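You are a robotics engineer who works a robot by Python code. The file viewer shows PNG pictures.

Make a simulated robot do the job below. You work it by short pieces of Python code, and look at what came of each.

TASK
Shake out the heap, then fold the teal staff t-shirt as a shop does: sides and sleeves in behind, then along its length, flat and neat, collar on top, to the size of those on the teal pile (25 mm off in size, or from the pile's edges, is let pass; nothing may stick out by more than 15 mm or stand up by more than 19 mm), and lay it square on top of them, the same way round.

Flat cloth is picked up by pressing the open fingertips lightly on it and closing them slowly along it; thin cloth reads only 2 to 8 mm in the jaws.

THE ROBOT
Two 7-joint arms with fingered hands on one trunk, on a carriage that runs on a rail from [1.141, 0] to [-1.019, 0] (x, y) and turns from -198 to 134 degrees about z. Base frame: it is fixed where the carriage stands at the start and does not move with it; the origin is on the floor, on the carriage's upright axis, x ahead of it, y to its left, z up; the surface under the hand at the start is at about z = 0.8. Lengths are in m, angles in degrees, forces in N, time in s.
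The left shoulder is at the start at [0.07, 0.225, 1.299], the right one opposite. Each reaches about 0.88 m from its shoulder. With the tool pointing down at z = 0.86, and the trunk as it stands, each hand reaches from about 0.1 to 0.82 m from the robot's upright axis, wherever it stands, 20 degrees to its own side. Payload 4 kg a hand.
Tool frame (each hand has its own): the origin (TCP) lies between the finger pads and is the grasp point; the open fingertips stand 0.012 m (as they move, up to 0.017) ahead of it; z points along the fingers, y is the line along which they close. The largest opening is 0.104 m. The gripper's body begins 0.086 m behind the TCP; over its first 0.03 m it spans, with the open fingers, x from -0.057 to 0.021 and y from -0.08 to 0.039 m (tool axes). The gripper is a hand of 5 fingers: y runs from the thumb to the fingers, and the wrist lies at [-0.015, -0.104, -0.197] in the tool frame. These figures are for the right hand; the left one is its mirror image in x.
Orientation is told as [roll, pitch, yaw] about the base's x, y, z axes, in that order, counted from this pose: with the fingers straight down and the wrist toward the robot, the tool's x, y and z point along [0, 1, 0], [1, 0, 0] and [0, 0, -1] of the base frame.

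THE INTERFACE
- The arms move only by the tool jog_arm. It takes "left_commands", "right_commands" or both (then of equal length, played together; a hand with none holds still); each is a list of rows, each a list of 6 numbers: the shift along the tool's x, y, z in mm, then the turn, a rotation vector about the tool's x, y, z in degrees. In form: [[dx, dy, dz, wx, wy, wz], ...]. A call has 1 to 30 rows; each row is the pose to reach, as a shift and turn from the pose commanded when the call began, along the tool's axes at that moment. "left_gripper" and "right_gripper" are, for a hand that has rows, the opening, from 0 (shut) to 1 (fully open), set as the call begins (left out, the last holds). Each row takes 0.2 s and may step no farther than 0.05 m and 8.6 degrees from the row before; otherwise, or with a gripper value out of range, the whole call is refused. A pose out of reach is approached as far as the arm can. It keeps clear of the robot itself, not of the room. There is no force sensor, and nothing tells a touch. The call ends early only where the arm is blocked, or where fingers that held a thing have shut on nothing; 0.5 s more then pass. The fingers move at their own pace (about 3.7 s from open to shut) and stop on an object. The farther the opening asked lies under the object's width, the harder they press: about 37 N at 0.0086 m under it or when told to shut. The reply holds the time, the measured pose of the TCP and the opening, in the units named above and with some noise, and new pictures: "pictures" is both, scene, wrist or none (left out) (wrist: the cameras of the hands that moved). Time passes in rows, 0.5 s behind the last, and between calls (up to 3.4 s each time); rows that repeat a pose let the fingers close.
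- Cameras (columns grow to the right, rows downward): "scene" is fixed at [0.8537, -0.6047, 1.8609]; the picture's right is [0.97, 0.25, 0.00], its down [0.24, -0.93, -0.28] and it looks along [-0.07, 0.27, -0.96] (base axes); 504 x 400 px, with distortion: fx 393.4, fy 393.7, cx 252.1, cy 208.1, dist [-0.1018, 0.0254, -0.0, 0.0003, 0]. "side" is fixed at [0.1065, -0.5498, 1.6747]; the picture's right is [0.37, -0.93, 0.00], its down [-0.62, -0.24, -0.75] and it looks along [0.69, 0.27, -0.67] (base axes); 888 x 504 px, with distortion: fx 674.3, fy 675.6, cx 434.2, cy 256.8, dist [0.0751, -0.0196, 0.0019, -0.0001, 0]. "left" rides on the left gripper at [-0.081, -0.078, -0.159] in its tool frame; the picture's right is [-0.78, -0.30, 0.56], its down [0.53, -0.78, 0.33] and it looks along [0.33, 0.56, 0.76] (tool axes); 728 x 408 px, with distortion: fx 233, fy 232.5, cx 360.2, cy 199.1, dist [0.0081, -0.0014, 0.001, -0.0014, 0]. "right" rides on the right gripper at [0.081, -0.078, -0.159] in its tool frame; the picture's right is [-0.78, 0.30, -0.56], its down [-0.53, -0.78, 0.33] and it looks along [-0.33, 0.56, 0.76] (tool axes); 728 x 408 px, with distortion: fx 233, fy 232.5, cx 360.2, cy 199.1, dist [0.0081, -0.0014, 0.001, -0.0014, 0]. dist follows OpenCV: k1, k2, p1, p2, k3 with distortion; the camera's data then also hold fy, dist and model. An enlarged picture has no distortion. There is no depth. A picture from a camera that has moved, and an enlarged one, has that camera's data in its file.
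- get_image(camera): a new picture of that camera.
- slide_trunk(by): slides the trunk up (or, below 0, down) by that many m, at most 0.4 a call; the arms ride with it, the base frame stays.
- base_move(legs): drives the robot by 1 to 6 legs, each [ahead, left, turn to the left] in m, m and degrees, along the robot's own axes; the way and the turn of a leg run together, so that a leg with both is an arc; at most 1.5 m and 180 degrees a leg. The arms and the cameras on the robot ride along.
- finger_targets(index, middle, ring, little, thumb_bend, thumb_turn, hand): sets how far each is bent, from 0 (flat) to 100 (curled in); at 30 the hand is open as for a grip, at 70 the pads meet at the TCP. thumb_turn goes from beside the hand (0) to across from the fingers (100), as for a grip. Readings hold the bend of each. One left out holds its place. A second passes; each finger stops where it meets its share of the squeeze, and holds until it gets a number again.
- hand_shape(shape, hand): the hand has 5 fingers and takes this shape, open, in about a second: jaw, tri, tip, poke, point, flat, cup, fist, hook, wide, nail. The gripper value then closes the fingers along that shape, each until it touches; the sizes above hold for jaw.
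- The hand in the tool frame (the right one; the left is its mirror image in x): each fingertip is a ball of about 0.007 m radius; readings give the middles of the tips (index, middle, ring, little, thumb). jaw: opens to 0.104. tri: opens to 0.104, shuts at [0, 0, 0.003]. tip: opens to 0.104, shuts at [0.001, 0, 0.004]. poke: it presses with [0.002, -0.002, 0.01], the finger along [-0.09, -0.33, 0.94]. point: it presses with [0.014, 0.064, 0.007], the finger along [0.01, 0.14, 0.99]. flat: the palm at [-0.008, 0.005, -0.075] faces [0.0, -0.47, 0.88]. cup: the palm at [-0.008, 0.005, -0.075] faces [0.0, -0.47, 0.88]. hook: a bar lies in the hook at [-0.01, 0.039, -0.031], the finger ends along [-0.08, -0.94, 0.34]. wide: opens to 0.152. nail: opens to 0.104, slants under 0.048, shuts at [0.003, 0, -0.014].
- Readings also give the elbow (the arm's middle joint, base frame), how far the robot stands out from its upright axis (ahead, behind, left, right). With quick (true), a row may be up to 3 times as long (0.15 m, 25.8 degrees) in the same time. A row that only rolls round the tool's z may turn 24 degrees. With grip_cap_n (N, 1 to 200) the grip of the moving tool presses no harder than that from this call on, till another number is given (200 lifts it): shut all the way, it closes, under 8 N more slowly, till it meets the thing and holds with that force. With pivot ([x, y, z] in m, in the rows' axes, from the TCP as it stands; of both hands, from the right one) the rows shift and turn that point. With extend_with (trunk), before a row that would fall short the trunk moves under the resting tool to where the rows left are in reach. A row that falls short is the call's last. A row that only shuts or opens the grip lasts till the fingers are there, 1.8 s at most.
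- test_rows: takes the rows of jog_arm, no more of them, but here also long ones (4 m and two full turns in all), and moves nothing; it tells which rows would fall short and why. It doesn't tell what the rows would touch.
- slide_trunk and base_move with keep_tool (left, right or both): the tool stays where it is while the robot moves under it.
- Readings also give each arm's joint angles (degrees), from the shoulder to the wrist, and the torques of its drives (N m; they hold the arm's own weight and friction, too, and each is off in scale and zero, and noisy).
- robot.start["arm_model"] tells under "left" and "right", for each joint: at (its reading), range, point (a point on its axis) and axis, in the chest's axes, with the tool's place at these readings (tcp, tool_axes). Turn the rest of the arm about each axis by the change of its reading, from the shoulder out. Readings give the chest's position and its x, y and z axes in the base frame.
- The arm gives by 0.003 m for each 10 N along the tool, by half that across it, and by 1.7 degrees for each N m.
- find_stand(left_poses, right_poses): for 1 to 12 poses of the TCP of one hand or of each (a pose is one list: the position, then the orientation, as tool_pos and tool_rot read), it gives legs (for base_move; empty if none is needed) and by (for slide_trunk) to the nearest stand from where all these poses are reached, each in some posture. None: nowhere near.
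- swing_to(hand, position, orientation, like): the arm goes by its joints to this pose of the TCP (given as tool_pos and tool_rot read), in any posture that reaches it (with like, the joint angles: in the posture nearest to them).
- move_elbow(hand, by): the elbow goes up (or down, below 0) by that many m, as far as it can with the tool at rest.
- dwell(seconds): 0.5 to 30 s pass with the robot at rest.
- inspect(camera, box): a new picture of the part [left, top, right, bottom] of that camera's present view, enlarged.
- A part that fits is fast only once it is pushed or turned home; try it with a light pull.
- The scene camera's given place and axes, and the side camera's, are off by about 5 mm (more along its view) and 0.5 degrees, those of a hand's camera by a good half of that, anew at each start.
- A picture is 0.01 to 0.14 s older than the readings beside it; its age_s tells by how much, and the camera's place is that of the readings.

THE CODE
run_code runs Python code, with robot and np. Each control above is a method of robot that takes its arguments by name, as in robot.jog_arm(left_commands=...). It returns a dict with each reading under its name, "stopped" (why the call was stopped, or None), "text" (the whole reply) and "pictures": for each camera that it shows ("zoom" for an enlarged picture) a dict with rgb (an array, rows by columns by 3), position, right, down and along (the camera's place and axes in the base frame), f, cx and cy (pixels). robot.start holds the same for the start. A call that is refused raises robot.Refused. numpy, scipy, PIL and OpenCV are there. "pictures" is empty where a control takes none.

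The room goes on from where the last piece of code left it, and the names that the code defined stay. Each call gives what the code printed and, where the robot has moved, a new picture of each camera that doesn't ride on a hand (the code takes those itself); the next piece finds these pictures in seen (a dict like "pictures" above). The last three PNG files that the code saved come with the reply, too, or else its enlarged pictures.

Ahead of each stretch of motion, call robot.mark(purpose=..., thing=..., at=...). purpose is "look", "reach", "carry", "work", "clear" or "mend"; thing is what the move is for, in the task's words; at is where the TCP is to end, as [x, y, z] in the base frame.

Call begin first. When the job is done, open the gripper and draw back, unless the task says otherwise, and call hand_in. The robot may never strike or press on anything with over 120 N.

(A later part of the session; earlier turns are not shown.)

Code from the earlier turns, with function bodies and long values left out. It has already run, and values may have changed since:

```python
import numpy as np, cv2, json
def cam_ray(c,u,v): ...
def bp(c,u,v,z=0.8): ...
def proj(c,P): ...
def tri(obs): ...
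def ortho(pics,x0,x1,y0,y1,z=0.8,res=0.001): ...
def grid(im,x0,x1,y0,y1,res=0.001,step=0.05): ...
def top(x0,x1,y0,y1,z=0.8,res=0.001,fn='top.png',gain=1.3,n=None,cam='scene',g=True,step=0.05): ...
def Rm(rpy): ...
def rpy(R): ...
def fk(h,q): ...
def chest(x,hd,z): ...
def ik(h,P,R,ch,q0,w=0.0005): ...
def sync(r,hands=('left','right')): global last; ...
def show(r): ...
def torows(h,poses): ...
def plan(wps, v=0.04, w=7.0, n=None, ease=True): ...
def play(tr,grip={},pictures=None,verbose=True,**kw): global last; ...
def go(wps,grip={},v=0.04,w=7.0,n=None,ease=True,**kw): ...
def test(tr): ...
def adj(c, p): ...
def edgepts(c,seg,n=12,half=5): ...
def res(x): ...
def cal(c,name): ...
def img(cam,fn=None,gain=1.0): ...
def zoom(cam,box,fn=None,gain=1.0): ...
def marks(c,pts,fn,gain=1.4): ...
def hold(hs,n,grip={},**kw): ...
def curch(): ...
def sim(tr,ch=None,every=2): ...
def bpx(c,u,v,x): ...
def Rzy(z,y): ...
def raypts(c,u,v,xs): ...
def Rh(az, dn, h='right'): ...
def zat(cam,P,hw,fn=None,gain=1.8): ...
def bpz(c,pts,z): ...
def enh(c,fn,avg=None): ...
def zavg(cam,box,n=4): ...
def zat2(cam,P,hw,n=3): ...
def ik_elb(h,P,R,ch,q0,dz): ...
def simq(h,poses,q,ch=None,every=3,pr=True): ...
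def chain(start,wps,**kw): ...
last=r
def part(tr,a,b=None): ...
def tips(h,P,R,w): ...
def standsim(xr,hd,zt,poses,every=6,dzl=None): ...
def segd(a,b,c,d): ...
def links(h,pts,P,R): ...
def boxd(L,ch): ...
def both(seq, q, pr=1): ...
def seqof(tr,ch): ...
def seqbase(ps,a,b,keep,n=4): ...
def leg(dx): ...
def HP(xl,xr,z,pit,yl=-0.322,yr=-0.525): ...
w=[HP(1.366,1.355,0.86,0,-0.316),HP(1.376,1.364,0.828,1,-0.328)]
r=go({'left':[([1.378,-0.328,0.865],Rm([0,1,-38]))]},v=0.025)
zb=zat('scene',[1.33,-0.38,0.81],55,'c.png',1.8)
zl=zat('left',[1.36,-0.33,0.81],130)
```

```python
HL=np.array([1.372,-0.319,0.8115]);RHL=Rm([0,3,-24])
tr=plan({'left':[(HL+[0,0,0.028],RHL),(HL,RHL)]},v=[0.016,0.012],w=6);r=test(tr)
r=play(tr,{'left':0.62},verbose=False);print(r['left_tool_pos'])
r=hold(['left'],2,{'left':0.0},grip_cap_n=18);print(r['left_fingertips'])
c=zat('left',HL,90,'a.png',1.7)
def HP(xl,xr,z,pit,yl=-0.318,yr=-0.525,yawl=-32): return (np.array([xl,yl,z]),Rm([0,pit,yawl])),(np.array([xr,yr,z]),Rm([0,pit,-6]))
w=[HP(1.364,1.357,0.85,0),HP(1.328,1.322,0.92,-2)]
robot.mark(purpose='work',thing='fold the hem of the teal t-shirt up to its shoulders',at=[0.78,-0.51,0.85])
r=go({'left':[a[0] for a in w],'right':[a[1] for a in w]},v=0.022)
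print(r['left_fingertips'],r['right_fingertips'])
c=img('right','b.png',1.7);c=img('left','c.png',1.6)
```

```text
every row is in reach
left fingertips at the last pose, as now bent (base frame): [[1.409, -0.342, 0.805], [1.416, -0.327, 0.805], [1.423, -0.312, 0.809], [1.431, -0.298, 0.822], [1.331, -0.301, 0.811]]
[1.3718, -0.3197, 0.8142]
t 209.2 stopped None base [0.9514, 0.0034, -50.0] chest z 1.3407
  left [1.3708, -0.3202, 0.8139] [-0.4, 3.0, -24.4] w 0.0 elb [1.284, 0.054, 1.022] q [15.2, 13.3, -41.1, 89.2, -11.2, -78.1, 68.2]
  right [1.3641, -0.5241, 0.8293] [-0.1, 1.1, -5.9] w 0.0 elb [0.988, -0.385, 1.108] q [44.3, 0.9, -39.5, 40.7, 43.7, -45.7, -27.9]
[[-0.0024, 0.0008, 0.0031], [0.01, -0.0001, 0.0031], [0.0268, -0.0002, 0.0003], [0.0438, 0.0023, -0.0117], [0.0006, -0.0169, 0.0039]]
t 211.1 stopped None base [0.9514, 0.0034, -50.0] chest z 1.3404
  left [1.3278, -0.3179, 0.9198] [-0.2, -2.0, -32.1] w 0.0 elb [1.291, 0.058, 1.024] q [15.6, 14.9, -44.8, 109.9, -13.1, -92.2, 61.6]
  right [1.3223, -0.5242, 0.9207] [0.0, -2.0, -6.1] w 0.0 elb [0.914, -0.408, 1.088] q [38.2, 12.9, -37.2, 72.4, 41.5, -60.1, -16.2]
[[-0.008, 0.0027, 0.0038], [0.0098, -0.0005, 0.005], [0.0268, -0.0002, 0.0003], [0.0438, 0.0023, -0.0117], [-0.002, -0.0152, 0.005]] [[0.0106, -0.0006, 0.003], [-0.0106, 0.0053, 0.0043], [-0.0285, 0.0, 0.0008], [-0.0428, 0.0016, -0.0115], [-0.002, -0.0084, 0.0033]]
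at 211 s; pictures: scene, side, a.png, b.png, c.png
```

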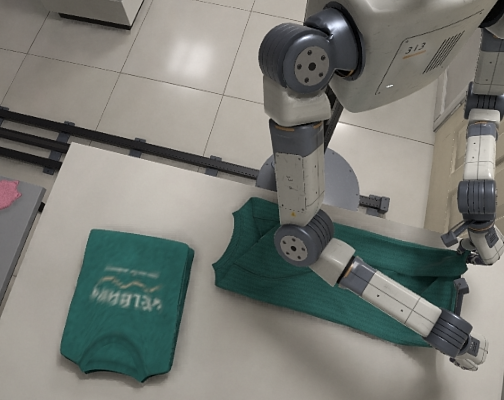

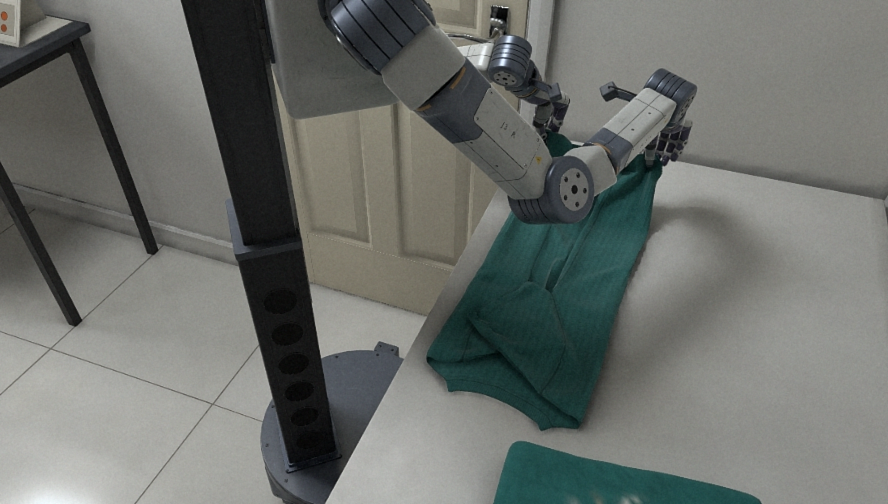

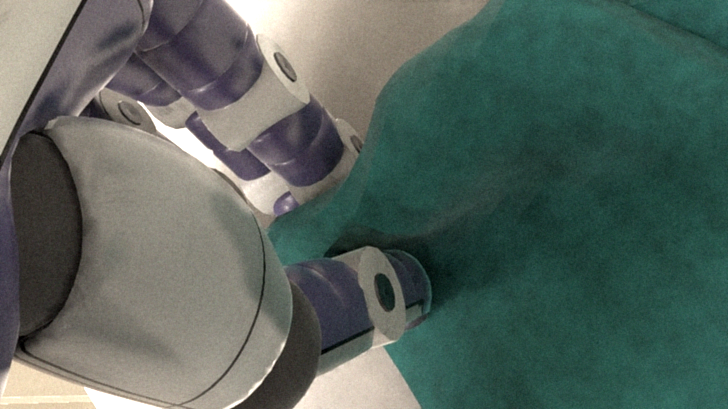

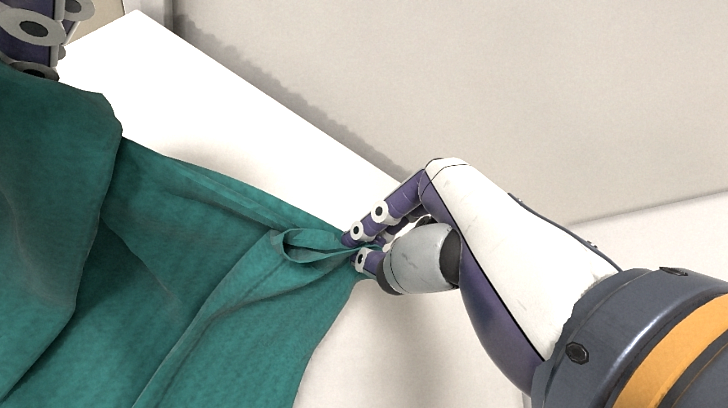

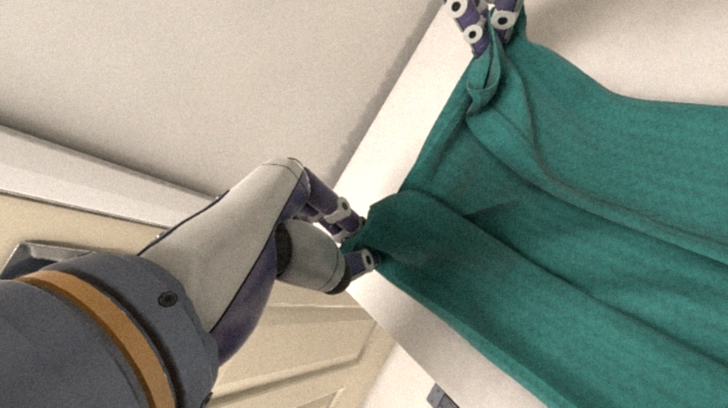

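```python
im=top(0.65,1.0,-0.62,-0.22,res=0.0005,fn='a.png',gain=1.6,z=0.808)
st1=(0.9514,-50,1.34);st2=(0.67,-50,1.34)
w=[HP(1.275,1.268,0.99,-6,-0.314,-0.524,-38),HP(1.215,1.205,1.035,-12,-0.312,-0.522,-42)]
trA=plan({'left':[a[0] for a in w],'right':[a[1] for a in w]},v=0.03)
sq=seqof(trA,chest(*st1))[1::2]
ps={'left':w[-1][0],'right':w[-1][1]};sq+=seqbase(ps,st1,st2,False,1)
for a in [HP(0.88,0.865,0.965,-20,-0.305,-0.515,-40),HP(0.815,0.795,0.86,-28,-0.30,-0.51,-38)]: sq.append((chest(*st2),{'left':a[0],'right':a[1]}))
q=both(sq,{h:np.array(last[h+'_joint angles']) for h in ps});r=test(trA)
```

```text
0 x0.95  l [ 1.31 -0.32  0.95] e0.000 elb[1.29 0.05 1.02] body0.08 q4 115 q6 -97| r [ 1.3  -0.52  0.95] e0.000 elb[ 0.89 -0.41  1.09] body0.16 q4 81 q6 -63| arms0.06
1 x0.95  l [ 1.28 -0.31  0.99] e0.000 elb[1.28 0.04 1.02] body0.06 q4 121 q6 -102| r [ 1.27 -0.52  0.99] e0.000 elb[ 0.86 -0.42  1.08] body0.18 q4 92 q6 -67| arms0.07
2 x0.95  l [ 1.24 -0.31  1.02] e0.000 elb[1.27 0.03 1.02] body0.04 q4 126 q6 -107| r [ 1.23 -0.52  1.02] e0.000 elb[ 0.81 -0.42  1.08] body0.19 q4 102 q6 -67| arms0.08
3 x0.95  l [ 1.22 -0.31  1.03] e0.000 elb[1.26 0.01 1.02] body0.03 q4 127 q6 -110| r [ 1.2  -0.52  1.03] e0.000 elb[ 0.78 -0.42  1.09] body0.19 q4 107 q6 -67| arms0.09
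4 x0.67  l [ 0.93 -0.31  1.03] e0.000 elb[0.98 0.01 1.02] body0.03 q4 127 q6 -110| r [ 0.92 -0.52  1.03] e0.000 elb[ 0.5  -0.42  1.09] body0.19 q4 107 q6 -67| arms0.09
5 x0.67  l [ 0.88 -0.3   0.96] e0.000 elb[0.96 0.04 1.01] body0.01 q4 117 q6 -103| r [ 0.86 -0.52  0.96] e0.000 elb[ 0.42 -0.37  1.07] body0.20 q4 109 q6 -47| arms0.09
6 x0.67  l [ 0.82 -0.3   0.86] e0.000 elb[0.91 0.05 1.  ] body0.05 q4 91 q6 -98| r [ 0.8  -0.51  0.86] e0.000 elb[ 0.4  -0.27  1.04] body0.22 q4 95 q6 -42| arms0.10
every row is in reach
left fingertips at the last pose, as now bent (base frame): [[1.213, -0.32, 1.032], [1.223, -0.305, 1.03], [1.233, -0.292, 1.034], [1.243, -0.279, 1.047], [1.203, -0.304, 1.028]]
right fingertips at the last pose, as now bent (base frame): [[1.207, -0.51, 1.032], [1.21, -0.533, 1.032], [1.203, -0.549, 1.034], [1.2, -0.563, 1.048], [1.198, -0.522, 1.031]]
at 211 s; pictures: scene, side, a.png
```

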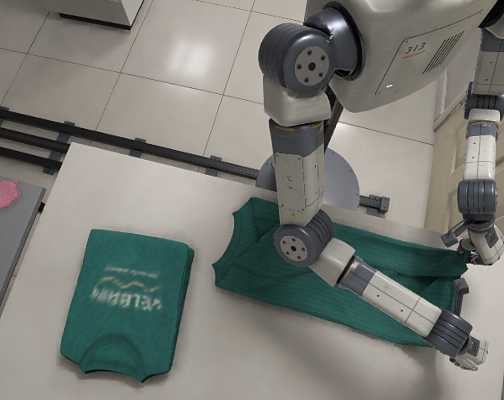

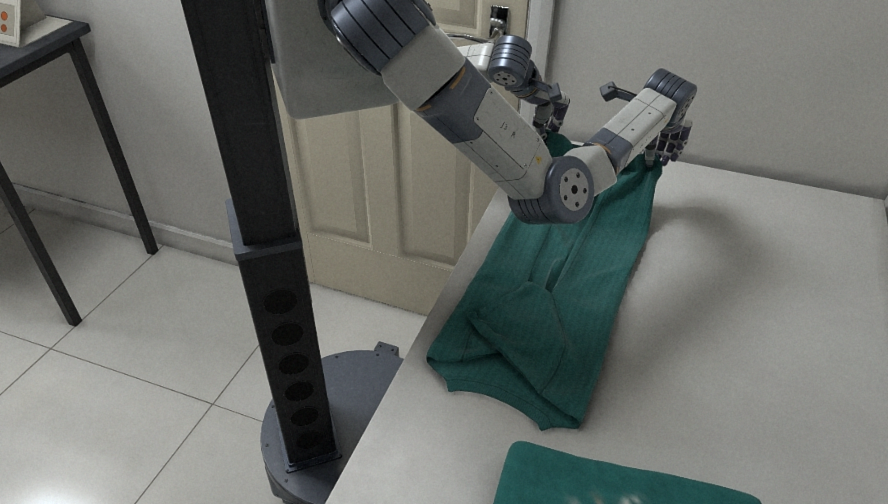

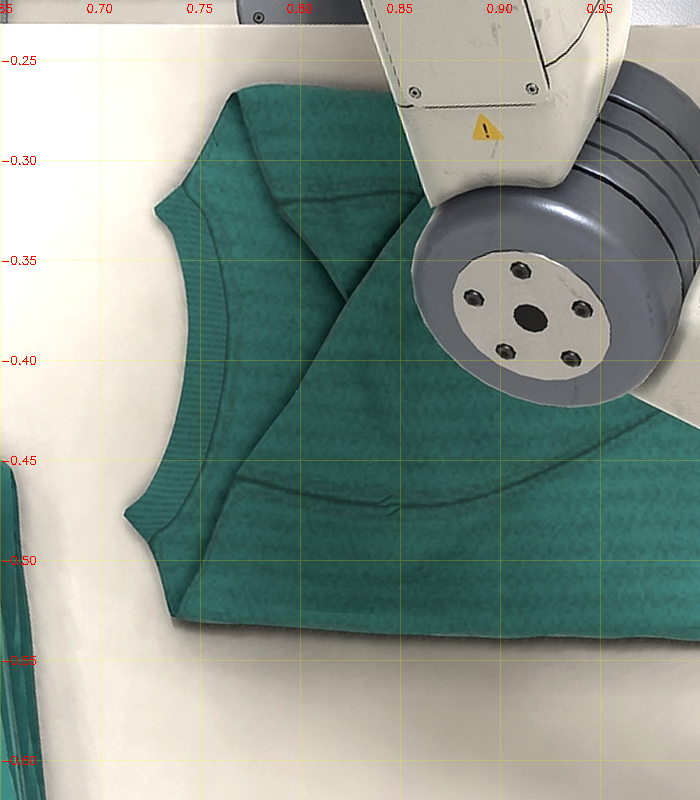

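```python
r=play(trA,verbose=False)
r=robot.base_move(legs=[leg(-0.26)]);sync(r);show(r)
w=[HP(0.885,0.862,0.958,-20,-0.303,-0.512,-40),HP(0.815,0.785,0.868,-28,-0.298,-0.506,-38)]
trC=plan({'left':[a[0] for a in w],'right':[a[1] for a in w]},v=0.026)
both(seqof(trC,curch()),{h:np.array(last[h+'_joint angles']) for h in trC},4);r=test(trC)
if 'every row is in reach' in r['text']:
    r=play(trC)
    im=top(0.65,1.2,-0.62,-0.2,res=0.0007,fn='a.png',gain=1.6,z=0.82);c=img('right','b.png',1.7);c=img('left','c.png',1.6)
```

```text
t 215.8 stopped None base [0.6878, 0.0028, -50.2] chest z 1.3401
  left [0.9522, -0.3118, 1.0356] [0.0, -11.9, -42.1] w 0.0 elb [1.002, 0.014, 1.022] q [19.0, 7.1, -60.4, 127.8, -26.9, -109.8, 55.9]
  right [0.943, -0.5214, 1.036] [-0.1, -12.1, -6.2] w 0.0 elb [0.517, -0.426, 1.09] q [26.7, 33.3, -26.0, 107.6, 52.2, -65.6, -9.7]
0 x0.69  l [ 0.95 -0.31  1.03] e0.000 elb[1.   0.02 1.02] body0.02 q4 127 q6 -109| r [ 0.93 -0.52  1.03] e0.000 elb[ 0.5  -0.42  1.09] body0.19 q4 108 q6 -64| arms0.09
4 x0.69  l [ 0.89 -0.3   0.96] e0.000 elb[0.97 0.05 1.01] body0.01 q4 117 q6 -103| r [ 0.87 -0.51  0.96] e0.000 elb[ 0.41 -0.37  1.09] body0.20 q4 110 q6 -45| arms0.09
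8 x0.69  l [ 0.83 -0.3   0.89] e0.000 elb[0.93 0.05 1.  ] body0.05 q4 98 q6 -100| r [ 0.8  -0.51  0.89] e0.000 elb[ 0.37 -0.32  1.08] body0.23 q4 103 q6 -32| arms0.09
10 x0.69  l [ 0.82 -0.3   0.87] e0.000 elb[0.91 0.05 1.  ] body0.03 q4 91 q6 -99| r [ 0.78 -0.51  0.87] e0.000 elb[ 0.37 -0.29  1.07] body0.24 q4 98 q6 -35| arms0.09
every row is in reach
left fingertips at the last pose, as now bent (base frame): [[0.814, -0.307, 0.866], [0.824, -0.292, 0.864], [0.833, -0.277, 0.867], [0.839, -0.262, 0.879], [0.805, -0.292, 0.858]]
right fingertips at the last pose, as now bent (base frame): [[0.788, -0.495, 0.865], [0.791, -0.518, 0.866], [0.783, -0.534, 0.867], [0.777, -0.547, 0.88], [0.779, -0.507, 0.862]]
t 218.4 stopped None base [0.6876, 0.0027, -50.2] chest z 1.3403
  left [0.8152, -0.2985, 0.8678] [0.1, -27.8, -38.0] w 0.0 elb [0.91, 0.049, 1.002] q [5.5, -0.5, -86.1, 91.1, -59.3, -98.6, 91.7]
  right [0.7856, -0.5057, 0.8687] [0.1, -28.1, -6.1] w 0.0 elb [0.364, -0.304, 1.083] q [-14.3, 40.6, -9.0, 98.4, 101.0, -31.8, -74.6]
at 219 s; pictures: scene, side, a.png, b.png, c.png
```

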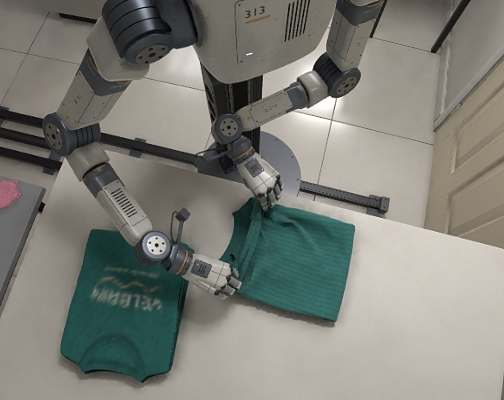

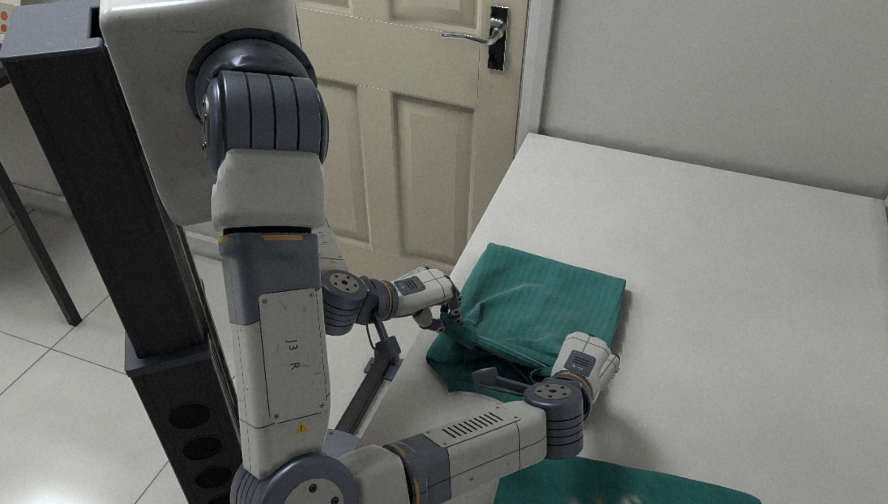

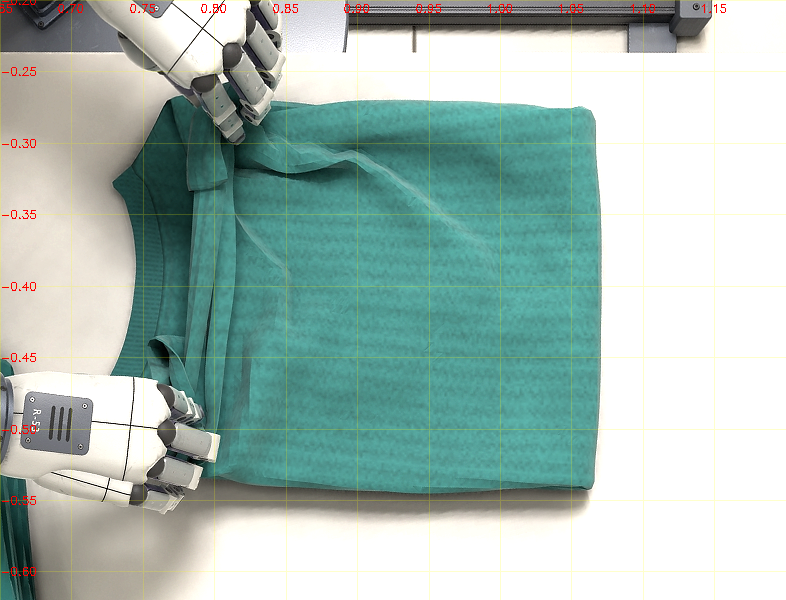

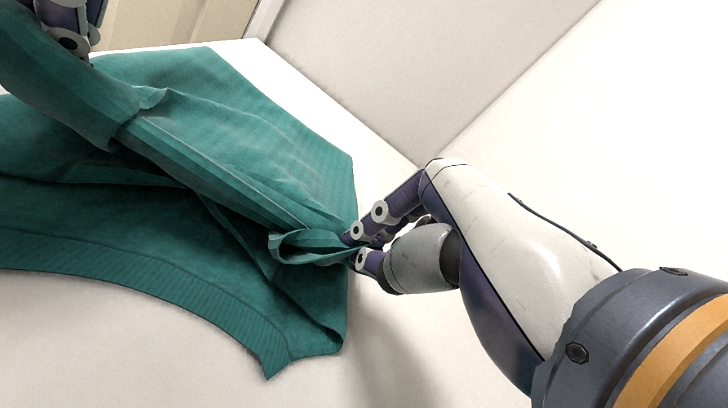

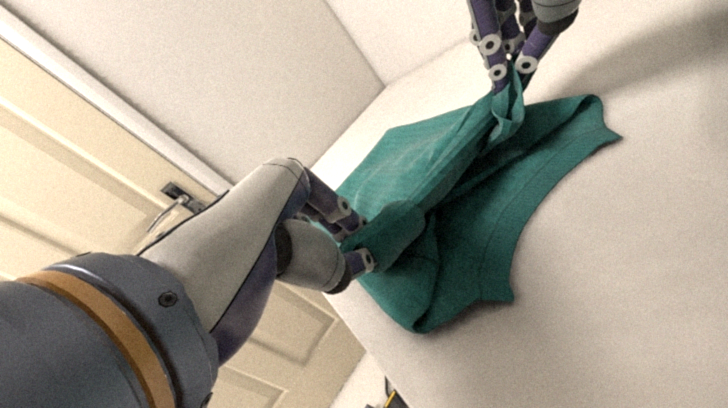

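```python
a=HP(0.805,0.776,0.847,-30,-0.291,-0.507,-36)
tr=plan({'left':[a[0]],'right':[a[1]]},v=0.012);r=test(tr)
r=play(tr,verbose=False)
robot.mark(purpose='clear',thing='hem of the teal t-shirt',at=[0.75,-0.51,0.92])
r=hold(['left','right'],1,{'left':0.42,'right':0.42},verbose=False)
w=[HP(0.775,0.742,0.849,-26,-0.288,-0.507,-36),HP(0.775,0.738,0.875,-20,-0.288,-0.507,-36),HP(0.86,0.83,0.94,-8,-0.30,-0.52,-36)]
tr=plan({'left':[a[0] for a in w],'right':[a[1] for a in w]},v=[0.014,0.02,0.035])
both(seqof(tr,curch()),{h:np.array(last[h+'_joint angles']) for h in tr},2);r=test(tr)
if 'every row is in reach' in r['text']:
    r=play(tr)
    im=top(0.65,1.2,-0.62,-0.2,res=0.0007,fn='a.png',gain=1.6,z=0.82);c=img('right','b.png',1.7);c=img('left','c.png',1.6)
```

```text
every row is in reach
left fingertips at the last pose, as now bent (base frame): [[0.806, -0.301, 0.845], [0.814, -0.285, 0.843], [0.822, -0.269, 0.846], [0.828, -0.254, 0.858], [0.796, -0.286, 0.837]]
right fingertips at the last pose, as now bent (base frame): [[0.779, -0.496, 0.844], [0.782, -0.519, 0.845], [0.774, -0.535, 0.846], [0.768, -0.548, 0.858], [0.771, -0.508, 0.84]]
0 x0.69  l [ 0.8  -0.29  0.85] e0.000 elb[0.89 0.05 1.  ] body0.02 q4 84 q6 -99| r [ 0.77 -0.51  0.85] e0.000 elb[ 0.37 -0.28  1.07] body0.24 q4 94 q6 -36| arms0.10
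2 x0.69  l [ 0.78 -0.29  0.85] e0.000 elb[0.87 0.05 1.  ] body0.01 q4 83 q6 -100| r [ 0.74 -0.51  0.85] e0.000 elb[ 0.35 -0.29  1.09] body0.26 q4 96 q6 -36| arms0.10
4 x0.69  l [ 0.78 -0.29  0.88] e0.000 elb[0.88 0.05 1.  ] body0.01 q4 94 q6 -102| r [ 0.74 -0.51  0.88] e0.000 elb[ 0.33 -0.32  1.13] body0.23 q4 105 q6 -32| arms0.09
6 x0.69  l [ 0.82 -0.29  0.92] e0.000 elb[0.9  0.04 1.  ] body0.03 q4 106 q6 -104| r [ 0.78 -0.51  0.92] e0.000 elb[ 0.36 -0.36  1.12] body0.20 q4 110 q6 -43| arms0.08
8 x0.69  l [ 0.86 -0.3   0.94] e0.000 elb[0.92 0.04 1.  ] body0.01 q4 113 q6 -105| r [ 0.83 -0.52  0.94] e0.000 elb[ 0.41 -0.38  1.09] body0.20 q4 110 q6 -55| arms0.08
every row is in reach
left fingertips at the last pose, as now bent (base frame): [[0.881, -0.322, 0.94], [0.891, -0.308, 0.94], [0.901, -0.295, 0.944], [0.91, -0.283, 0.956], [0.837, -0.283, 0.933]]
right fingertips at the last pose, as now bent (base frame): [[0.86, -0.517, 0.94], [0.858, -0.534, 0.94], [0.856, -0.55, 0.944], [0.855, -0.566, 0.956], [0.801, -0.517, 0.933]]
t 224.7 stopped None base [0.6876, 0.0027, -50.2] chest z 1.3398
  left [0.8602, -0.2996, 0.9399] [-0.1, -8.1, -36.1] w 0.0442 elb [0.932, 0.037, 1.004] q [8.6, 0.9, -71.0, 113.1, -38.2, -106.3, 71.2]
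  right [0.8303, -0.5204, 0.9404] [-0.2, -7.8, -5.8] w 0.0437 elb [0.404, -0.398, 1.113] q [8.6, 48.3, -23.7, 109.5, 60.2, -50.7, -18.3]
at 225 s; pictures: scene, side, a.png, b.png, c.png
```

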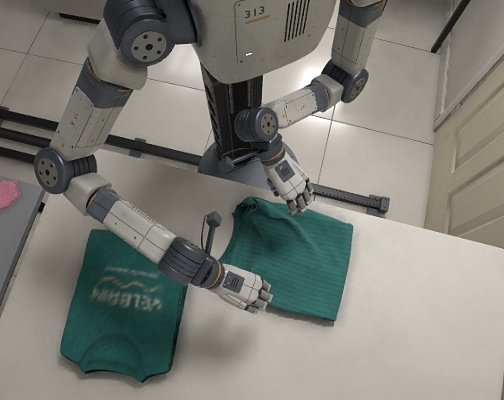

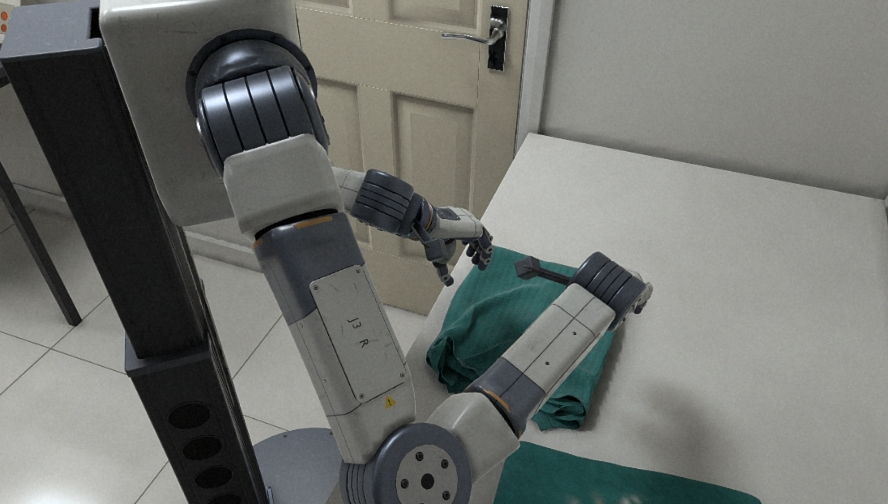

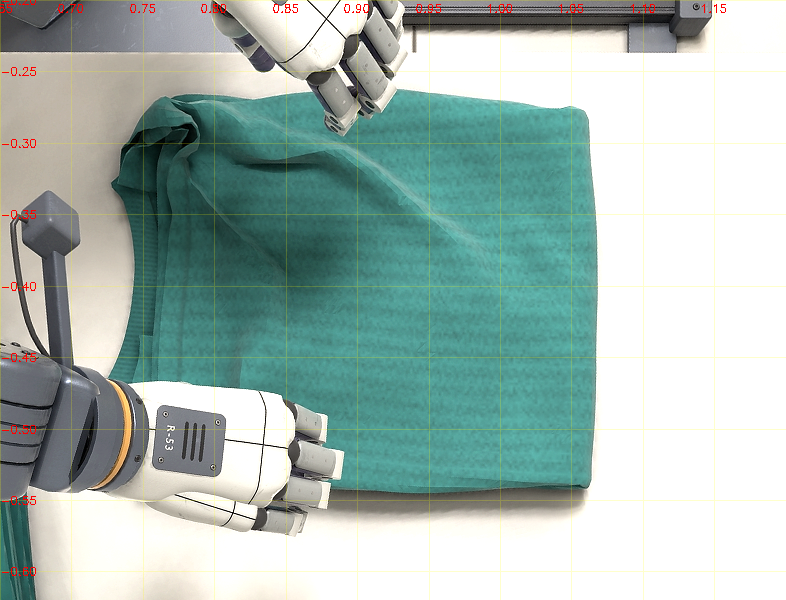

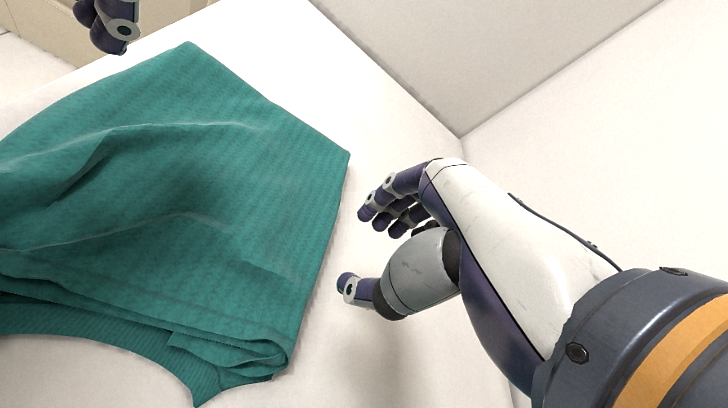

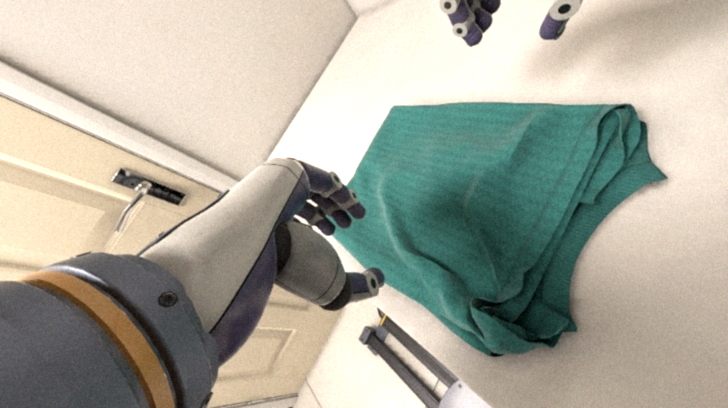

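```python
T=np.array([0.78,-0.31,0.83])
zl=zat('left',T,95,'a.png',1.9);zb=zat('scene',T,36,'b.png',2.0);za=zat('side',T,65,'c.png',2.2)
```

```text
at 225 s; pictures: a.png, b.png, c.png
```

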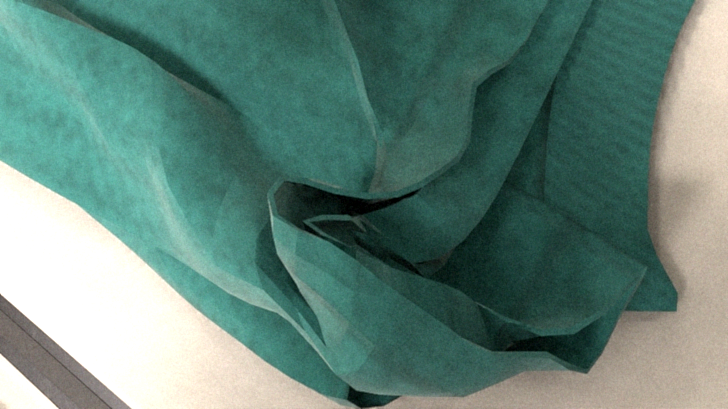

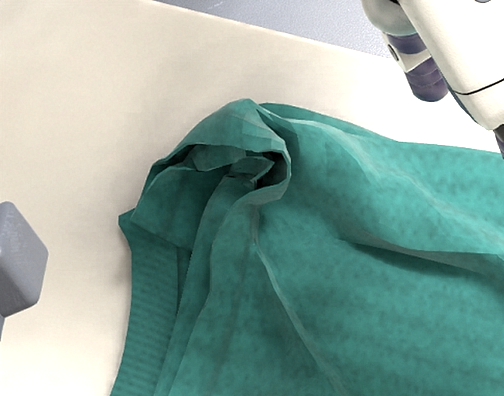

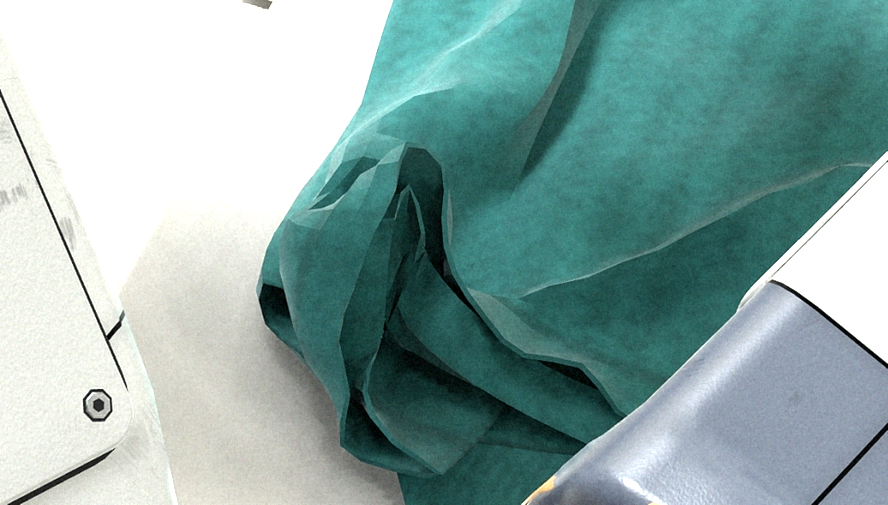

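```python
for n,o in dict(top=[(272,190),(290,165),(425,150)],flap=[(645,268),(130,222),(445,473)],seam=[(588,373),(150,175),(342,447)],dip=[(378,160),(255,235),(520,298)],ridge=[(195,88),(345,242),(525,178)],sh=[(365,405),(262,103),(262,305)]).items():
    P,e=tri([(zl,*o[0]),(zb,*o[1]),(za,*o[2])]);print(n,P.round(4),np.round(e,4))
zr=zat('right',[0.95,-0.42,0.82],170,'a.png',1.9);zs=zat('scene',[1.0,-0.40,0.82],75,'b.png',1.8);zl2=zat('left',[0.95,-0.42,0.82],170,'c.png',1.7)
```

```text
top [ 0.7909 -0.3009  0.8538] [0.0023 0.0008 0.0016]
flap [ 0.7326 -0.3275  0.8132] [0.0013 0.0008 0.0006]
seam [ 0.7346 -0.3026  0.8071] [0.0011 0.0023 0.002 ]
dip [ 0.7831 -0.3235  0.8188] [0.0019 0.0022 0.0035]
ridge [ 0.8213 -0.316   0.8227] [0.0077 0.0039 0.0043]
sh [ 0.7688 -0.2665  0.8063] [0.0028 0.0031 0.0006]
at 225 s; pictures: a.png, b.png, c.png
```

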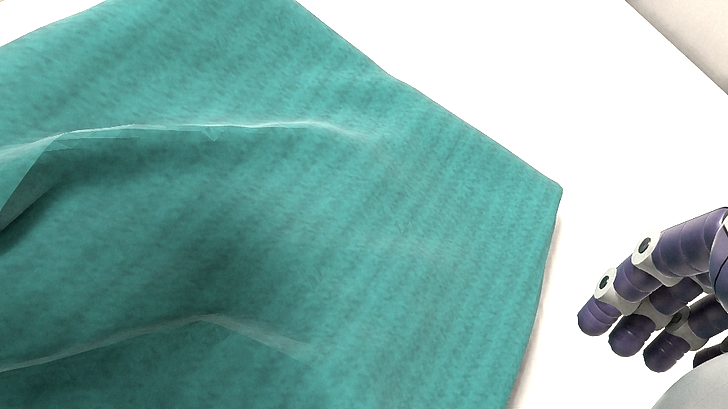

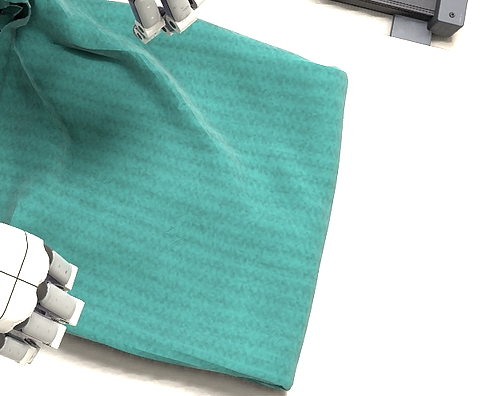

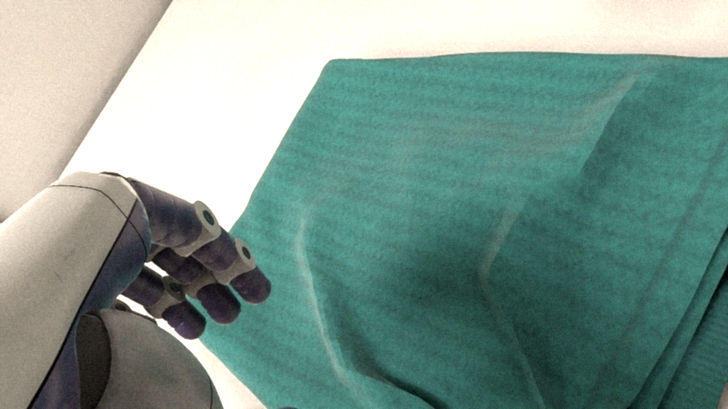

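```python
Rs=Rm([0,-4,-45])
tr=plan({'left':[([0.815,-0.345,0.885],Rs),([0.803,-0.347,0.841],Rs),([0.795,-0.32,0.838],Rs),([0.783,-0.287,0.836],Rs),([0.779,-0.283,0.820],Rs)]},v=[0.03,0.02,0.012,0.012,0.008])
t2=chain({'left':tr['left'][-1]},{'left':[([0.779,-0.283,0.86],Rs),([0.89,-0.30,0.92],Rm([0,-4,-38]))]},v=[0.02,0.035])
tr={'left':tr['left']+t2['left']};r=test(tr)
robot.mark(purpose='work',thing='smooth the near hem corner flat',at=[0.779,-0.283,0.82])
if 'every row is in reach' in r['text']:
    r=play(tr,{'left':0.14})
    zl=zat('left',T,95,'a.png',1.9);zb=zat('scene',T,36,'b.png',2.0);za=zat('side',T,65,'c.png',2.2)
```

```text
every row is in reach
left fingertips at the last pose, as now bent (base frame): [[0.91, -0.323, 0.918], [0.921, -0.309, 0.918], [0.932, -0.296, 0.922], [0.942, -0.285, 0.934], [0.867, -0.282, 0.915]]
t 229.8 stopped None base [0.6876, 0.0027, -50.2] chest z 1.3404
  left [0.891, -0.2997, 0.9199] [0.0, -4.1, -38.0] w 0.0151 elb [0.992, 0.03, 1.016] q [16.3, 7.8, -72.0, 113.6, -23.8, -105.3, 76.5]
  right [0.8304, -0.5202, 0.9402] [-0.2, -7.9, -5.8] w 0.0437 elb [0.403, -0.398, 1.114] q [8.4, 48.3, -23.7, 109.5, 60.2, -50.5, -18.4]
at 230 s; pictures: scene, side, a.png, b.png, c.png
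```

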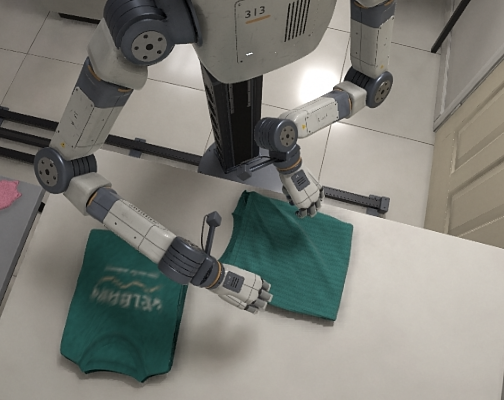

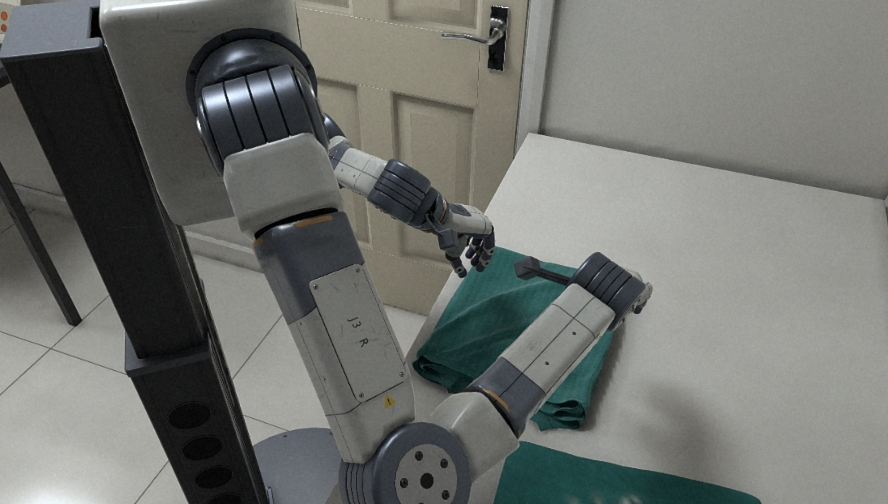

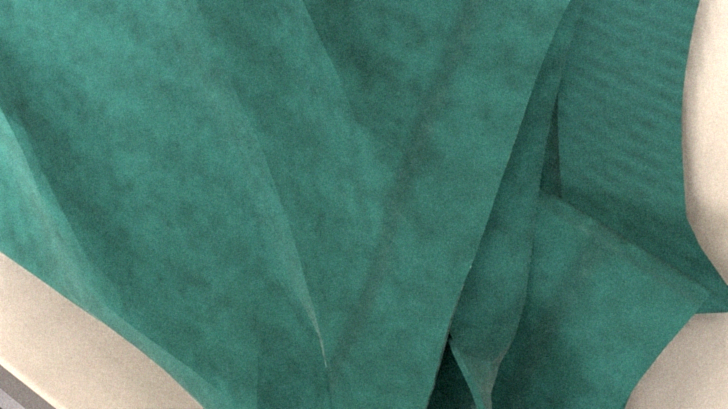

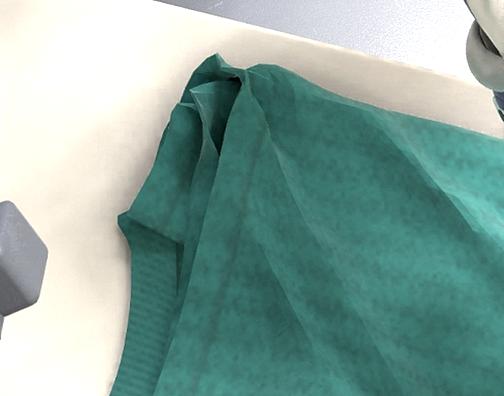

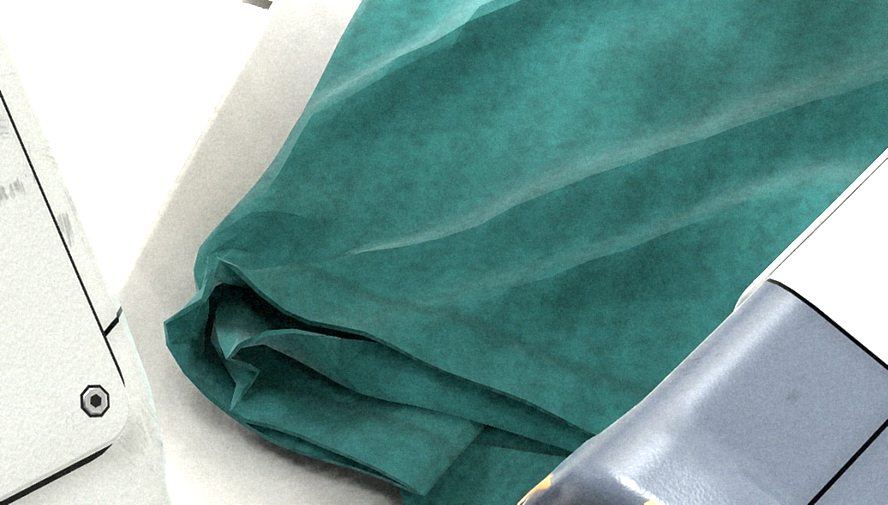

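```python
im=top(0.65,1.2,-0.62,-0.2,res=0.0007,fn='c.png',gain=1.6,z=0.815)
FL=np.array([1.047,-0.310,0.8138]);FR=np.array([1.049,-0.509,0.8138]);RFL=Rm([0,5,-24]);RFR=Rm([0,5,0])
tr=plan({'left':[([0.99,-0.306,0.915],Rm([0,0,-30])),(FL+[0,0,0.065],RFL)],'right':[([0.97,-0.513,0.925],Rm([0,0,-3])),(FR+[0,0,0.065],RFR)]},v=0.035)
both(seqof(tr,curch()),{h:np.array(last[h+'_joint angles']) for h in tr},3);r=test(tr)
robot.mark(purpose='reach',thing='fold of the folded teal t-shirt',at=FR.tolist())
if 'every row is in reach' in r['text']:
    r=play(tr,{'left':0.56,'right':0.56})
    c=zat('right',FR,110);marks(c,tips('right',FR,RFR,0.058),'a.png',1.7);zr=c
    c=zat('left',FL,110);marks(c,tips('left',FL,RFL,0.058),'b.png',1.6);zl=c
```

```text
0 x0.69  l [ 0.9  -0.3   0.92] e0.000 elb[1.   0.03 1.02] body0.05 q4 114 q6 -105| r [ 0.84 -0.52  0.94] e0.000 elb[ 0.42 -0.4   1.11] body0.21 q4 108 q6 -53| arms0.08
3 x0.69  l [ 0.96 -0.3   0.92] e0.000 elb[1.02 0.04 1.02] body0.08 q4 113 q6 -103| r [ 0.93 -0.51  0.93] e0.000 elb[ 0.52 -0.42  1.08] body0.20 q4 97 q6 -62| arms0.06
6 x0.69  l [ 1.02 -0.31  0.9 ] e0.000 elb[1.04 0.05 1.03] body0.10 q4 108 q6 -99| r [ 1.02 -0.51  0.9 ] e0.000 elb[ 0.62 -0.42  1.09] body0.17 q4 77 q6 -63| arms0.04
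8 x0.69  l [ 1.05 -0.31  0.88] e0.000 elb[1.05 0.05 1.03] body0.11 q4 104 q6 -96| r [ 1.05 -0.51  0.88] e0.000 elb[ 0.66 -0.41  1.09] body0.15 q4 65 q6 -61| arms0.03
every row is in reach
left fingertips at the last pose, as now bent (base frame): [[1.058, -0.321, 0.873], [1.066, -0.306, 0.873], [1.073, -0.291, 0.877], [1.082, -0.278, 0.889], [1.034, -0.304, 0.877]]
right fingertips at the last pose, as now bent (base frame): [[1.078, -0.503, 0.872], [1.078, -0.52, 0.872], [1.079, -0.536, 0.876], [1.081, -0.552, 0.888], [1.019, -0.509, 0.878]]
t 232.1 stopped None base [0.6876, 0.0028, -50.2] chest z 1.3402
  left [1.0484, -0.3101, 0.8785] [0.0, 5.0, -24.1] w 0.056 elb [1.045, 0.048, 1.032] q [19.4, 16.2, -51.1, 103.6, -6.0, -95.5, 75.2]
  right [1.0499, -0.5083, 0.8783] [0.2, 4.9, -0.1] w 0.0577 elb [0.662, -0.412, 1.095] q [40.6, 12.2, -43.7, 65.3, 45.7, -60.7, -21.1]
at 232 s; pictures: scene, side, c.png, a.png, b.png
```

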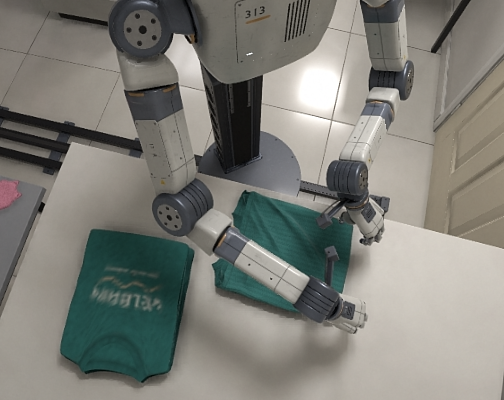

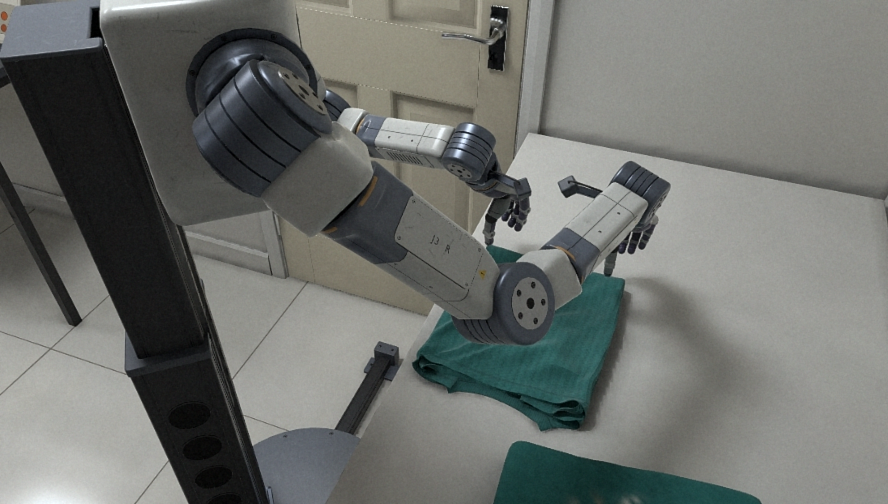

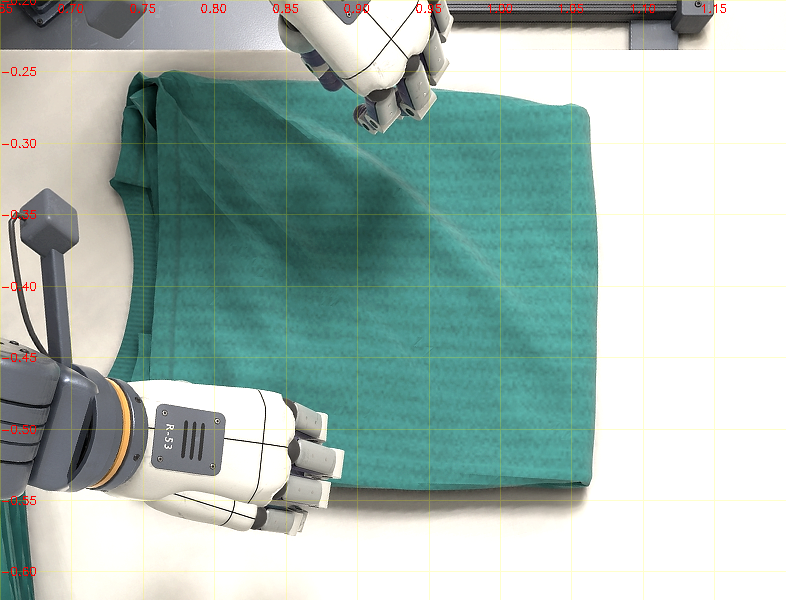

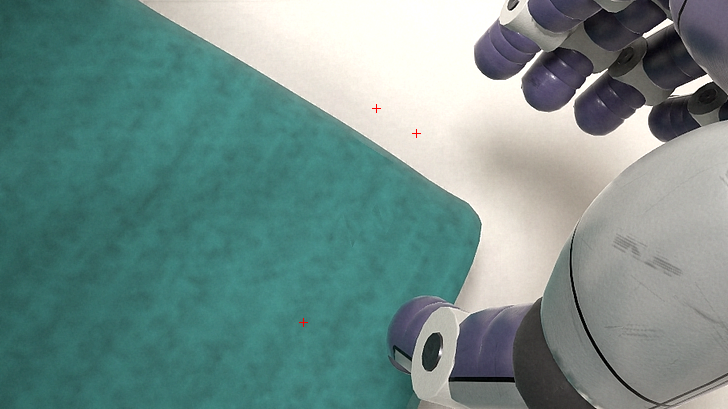

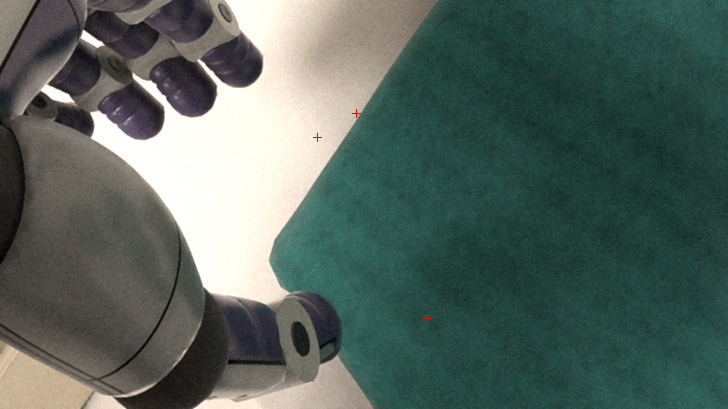

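```python
FL=np.array([1.050,-0.310,0.8138]);FR=np.array([1.049,-0.509,0.8138])
r=go({'right':[(FR+[0,0,0.025],RFR),(FR,RFR)],'left':[(FL+[0,0,0.025],RFL),(FL,RFL)]},v=[0.02,0.012],verbose=False)
print(r['right_tool_pos'],r['left_tool_pos'])
r=hold(['left','right'],2,{'left':0.0,'right':0.0},grip_cap_n=18)
print(r['left_fingertips'],r['right_fingertips'])
c=zat('right',FR,100,'a.png',1.8);c=zat('left',FL,100,'b.png',1.7)
```

```text
[1.0497, -0.5086, 0.8152] [1.0503, -0.3104, 0.8155]
t 236.8 stopped None base [0.6876, 0.0028, -50.2] chest z 1.34
  left [1.0493, -0.3104, 0.8166] [-0.2, 5.0, -24.1] w 0.0001 elb [1.037, 0.054, 1.028] q [17.6, 15.8, -53.1, 94.0, -7.8, -85.4, 78.7]
  right [1.0495, -0.508, 0.8166] [0.1, 5.0, -0.1] w 0.0 elb [0.677, -0.396, 1.088] q [39.5, 8.5, -44.1, 53.2, 46.8, -52.0, -28.2]
[[-0.0052, -0.0004, 0.003], [0.0105, -0.0008, 0.0036], [0.0281, -0.0002, -0.0002], [0.0431, 0.0025, -0.012], [0.0002, -0.0198, 0.0036]] [[0.0056, 0.0006, 0.0038], [-0.0124, 0.0015, 0.0045], [-0.0271, -0.0002, -0.0001], [-0.0433, 0.0026, -0.0114], [-0.0015, -0.0188, 0.0027]]
at 237 s; pictures: scene, side, a.png, b.png
```

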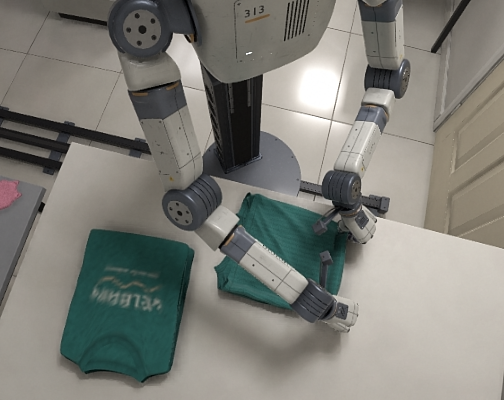

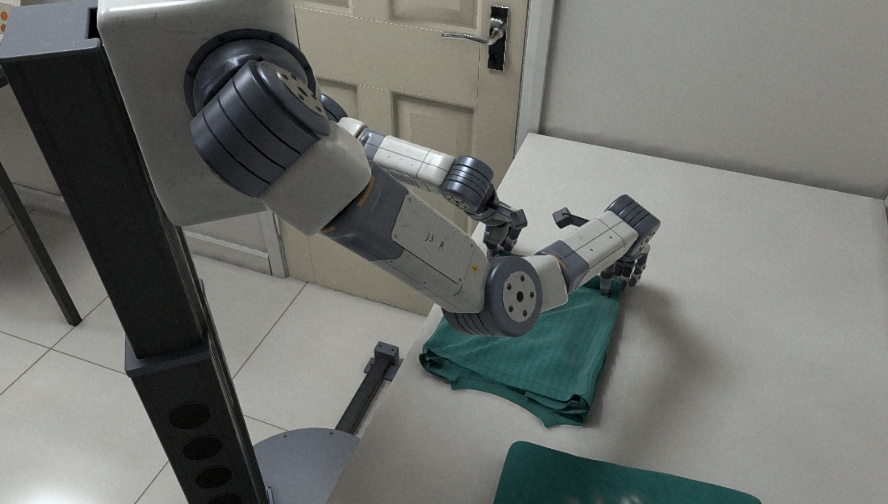

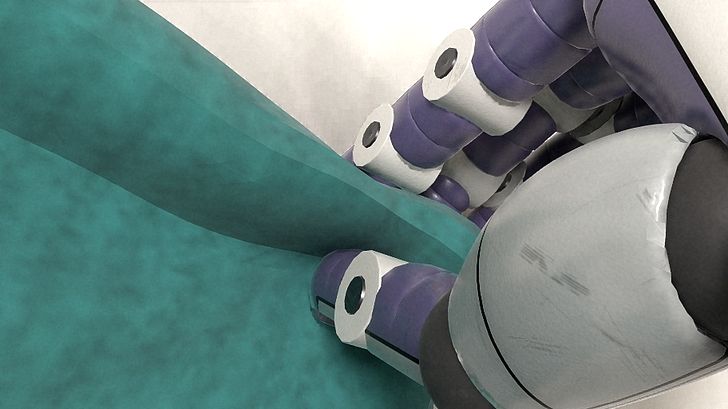

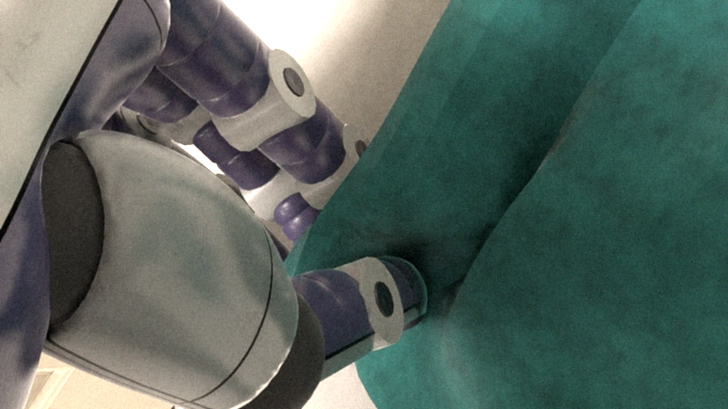

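```python
S={'scene':img('scene','sc.png',1.3),'side':img('side','sd.png',1.2)}
top(0.3,1.2,-0.9,-0.15,z=0.82,res=0.001,fn='top.png');
```

```text
at 242 s; pictures: sc.png, sd.png, top.png
```

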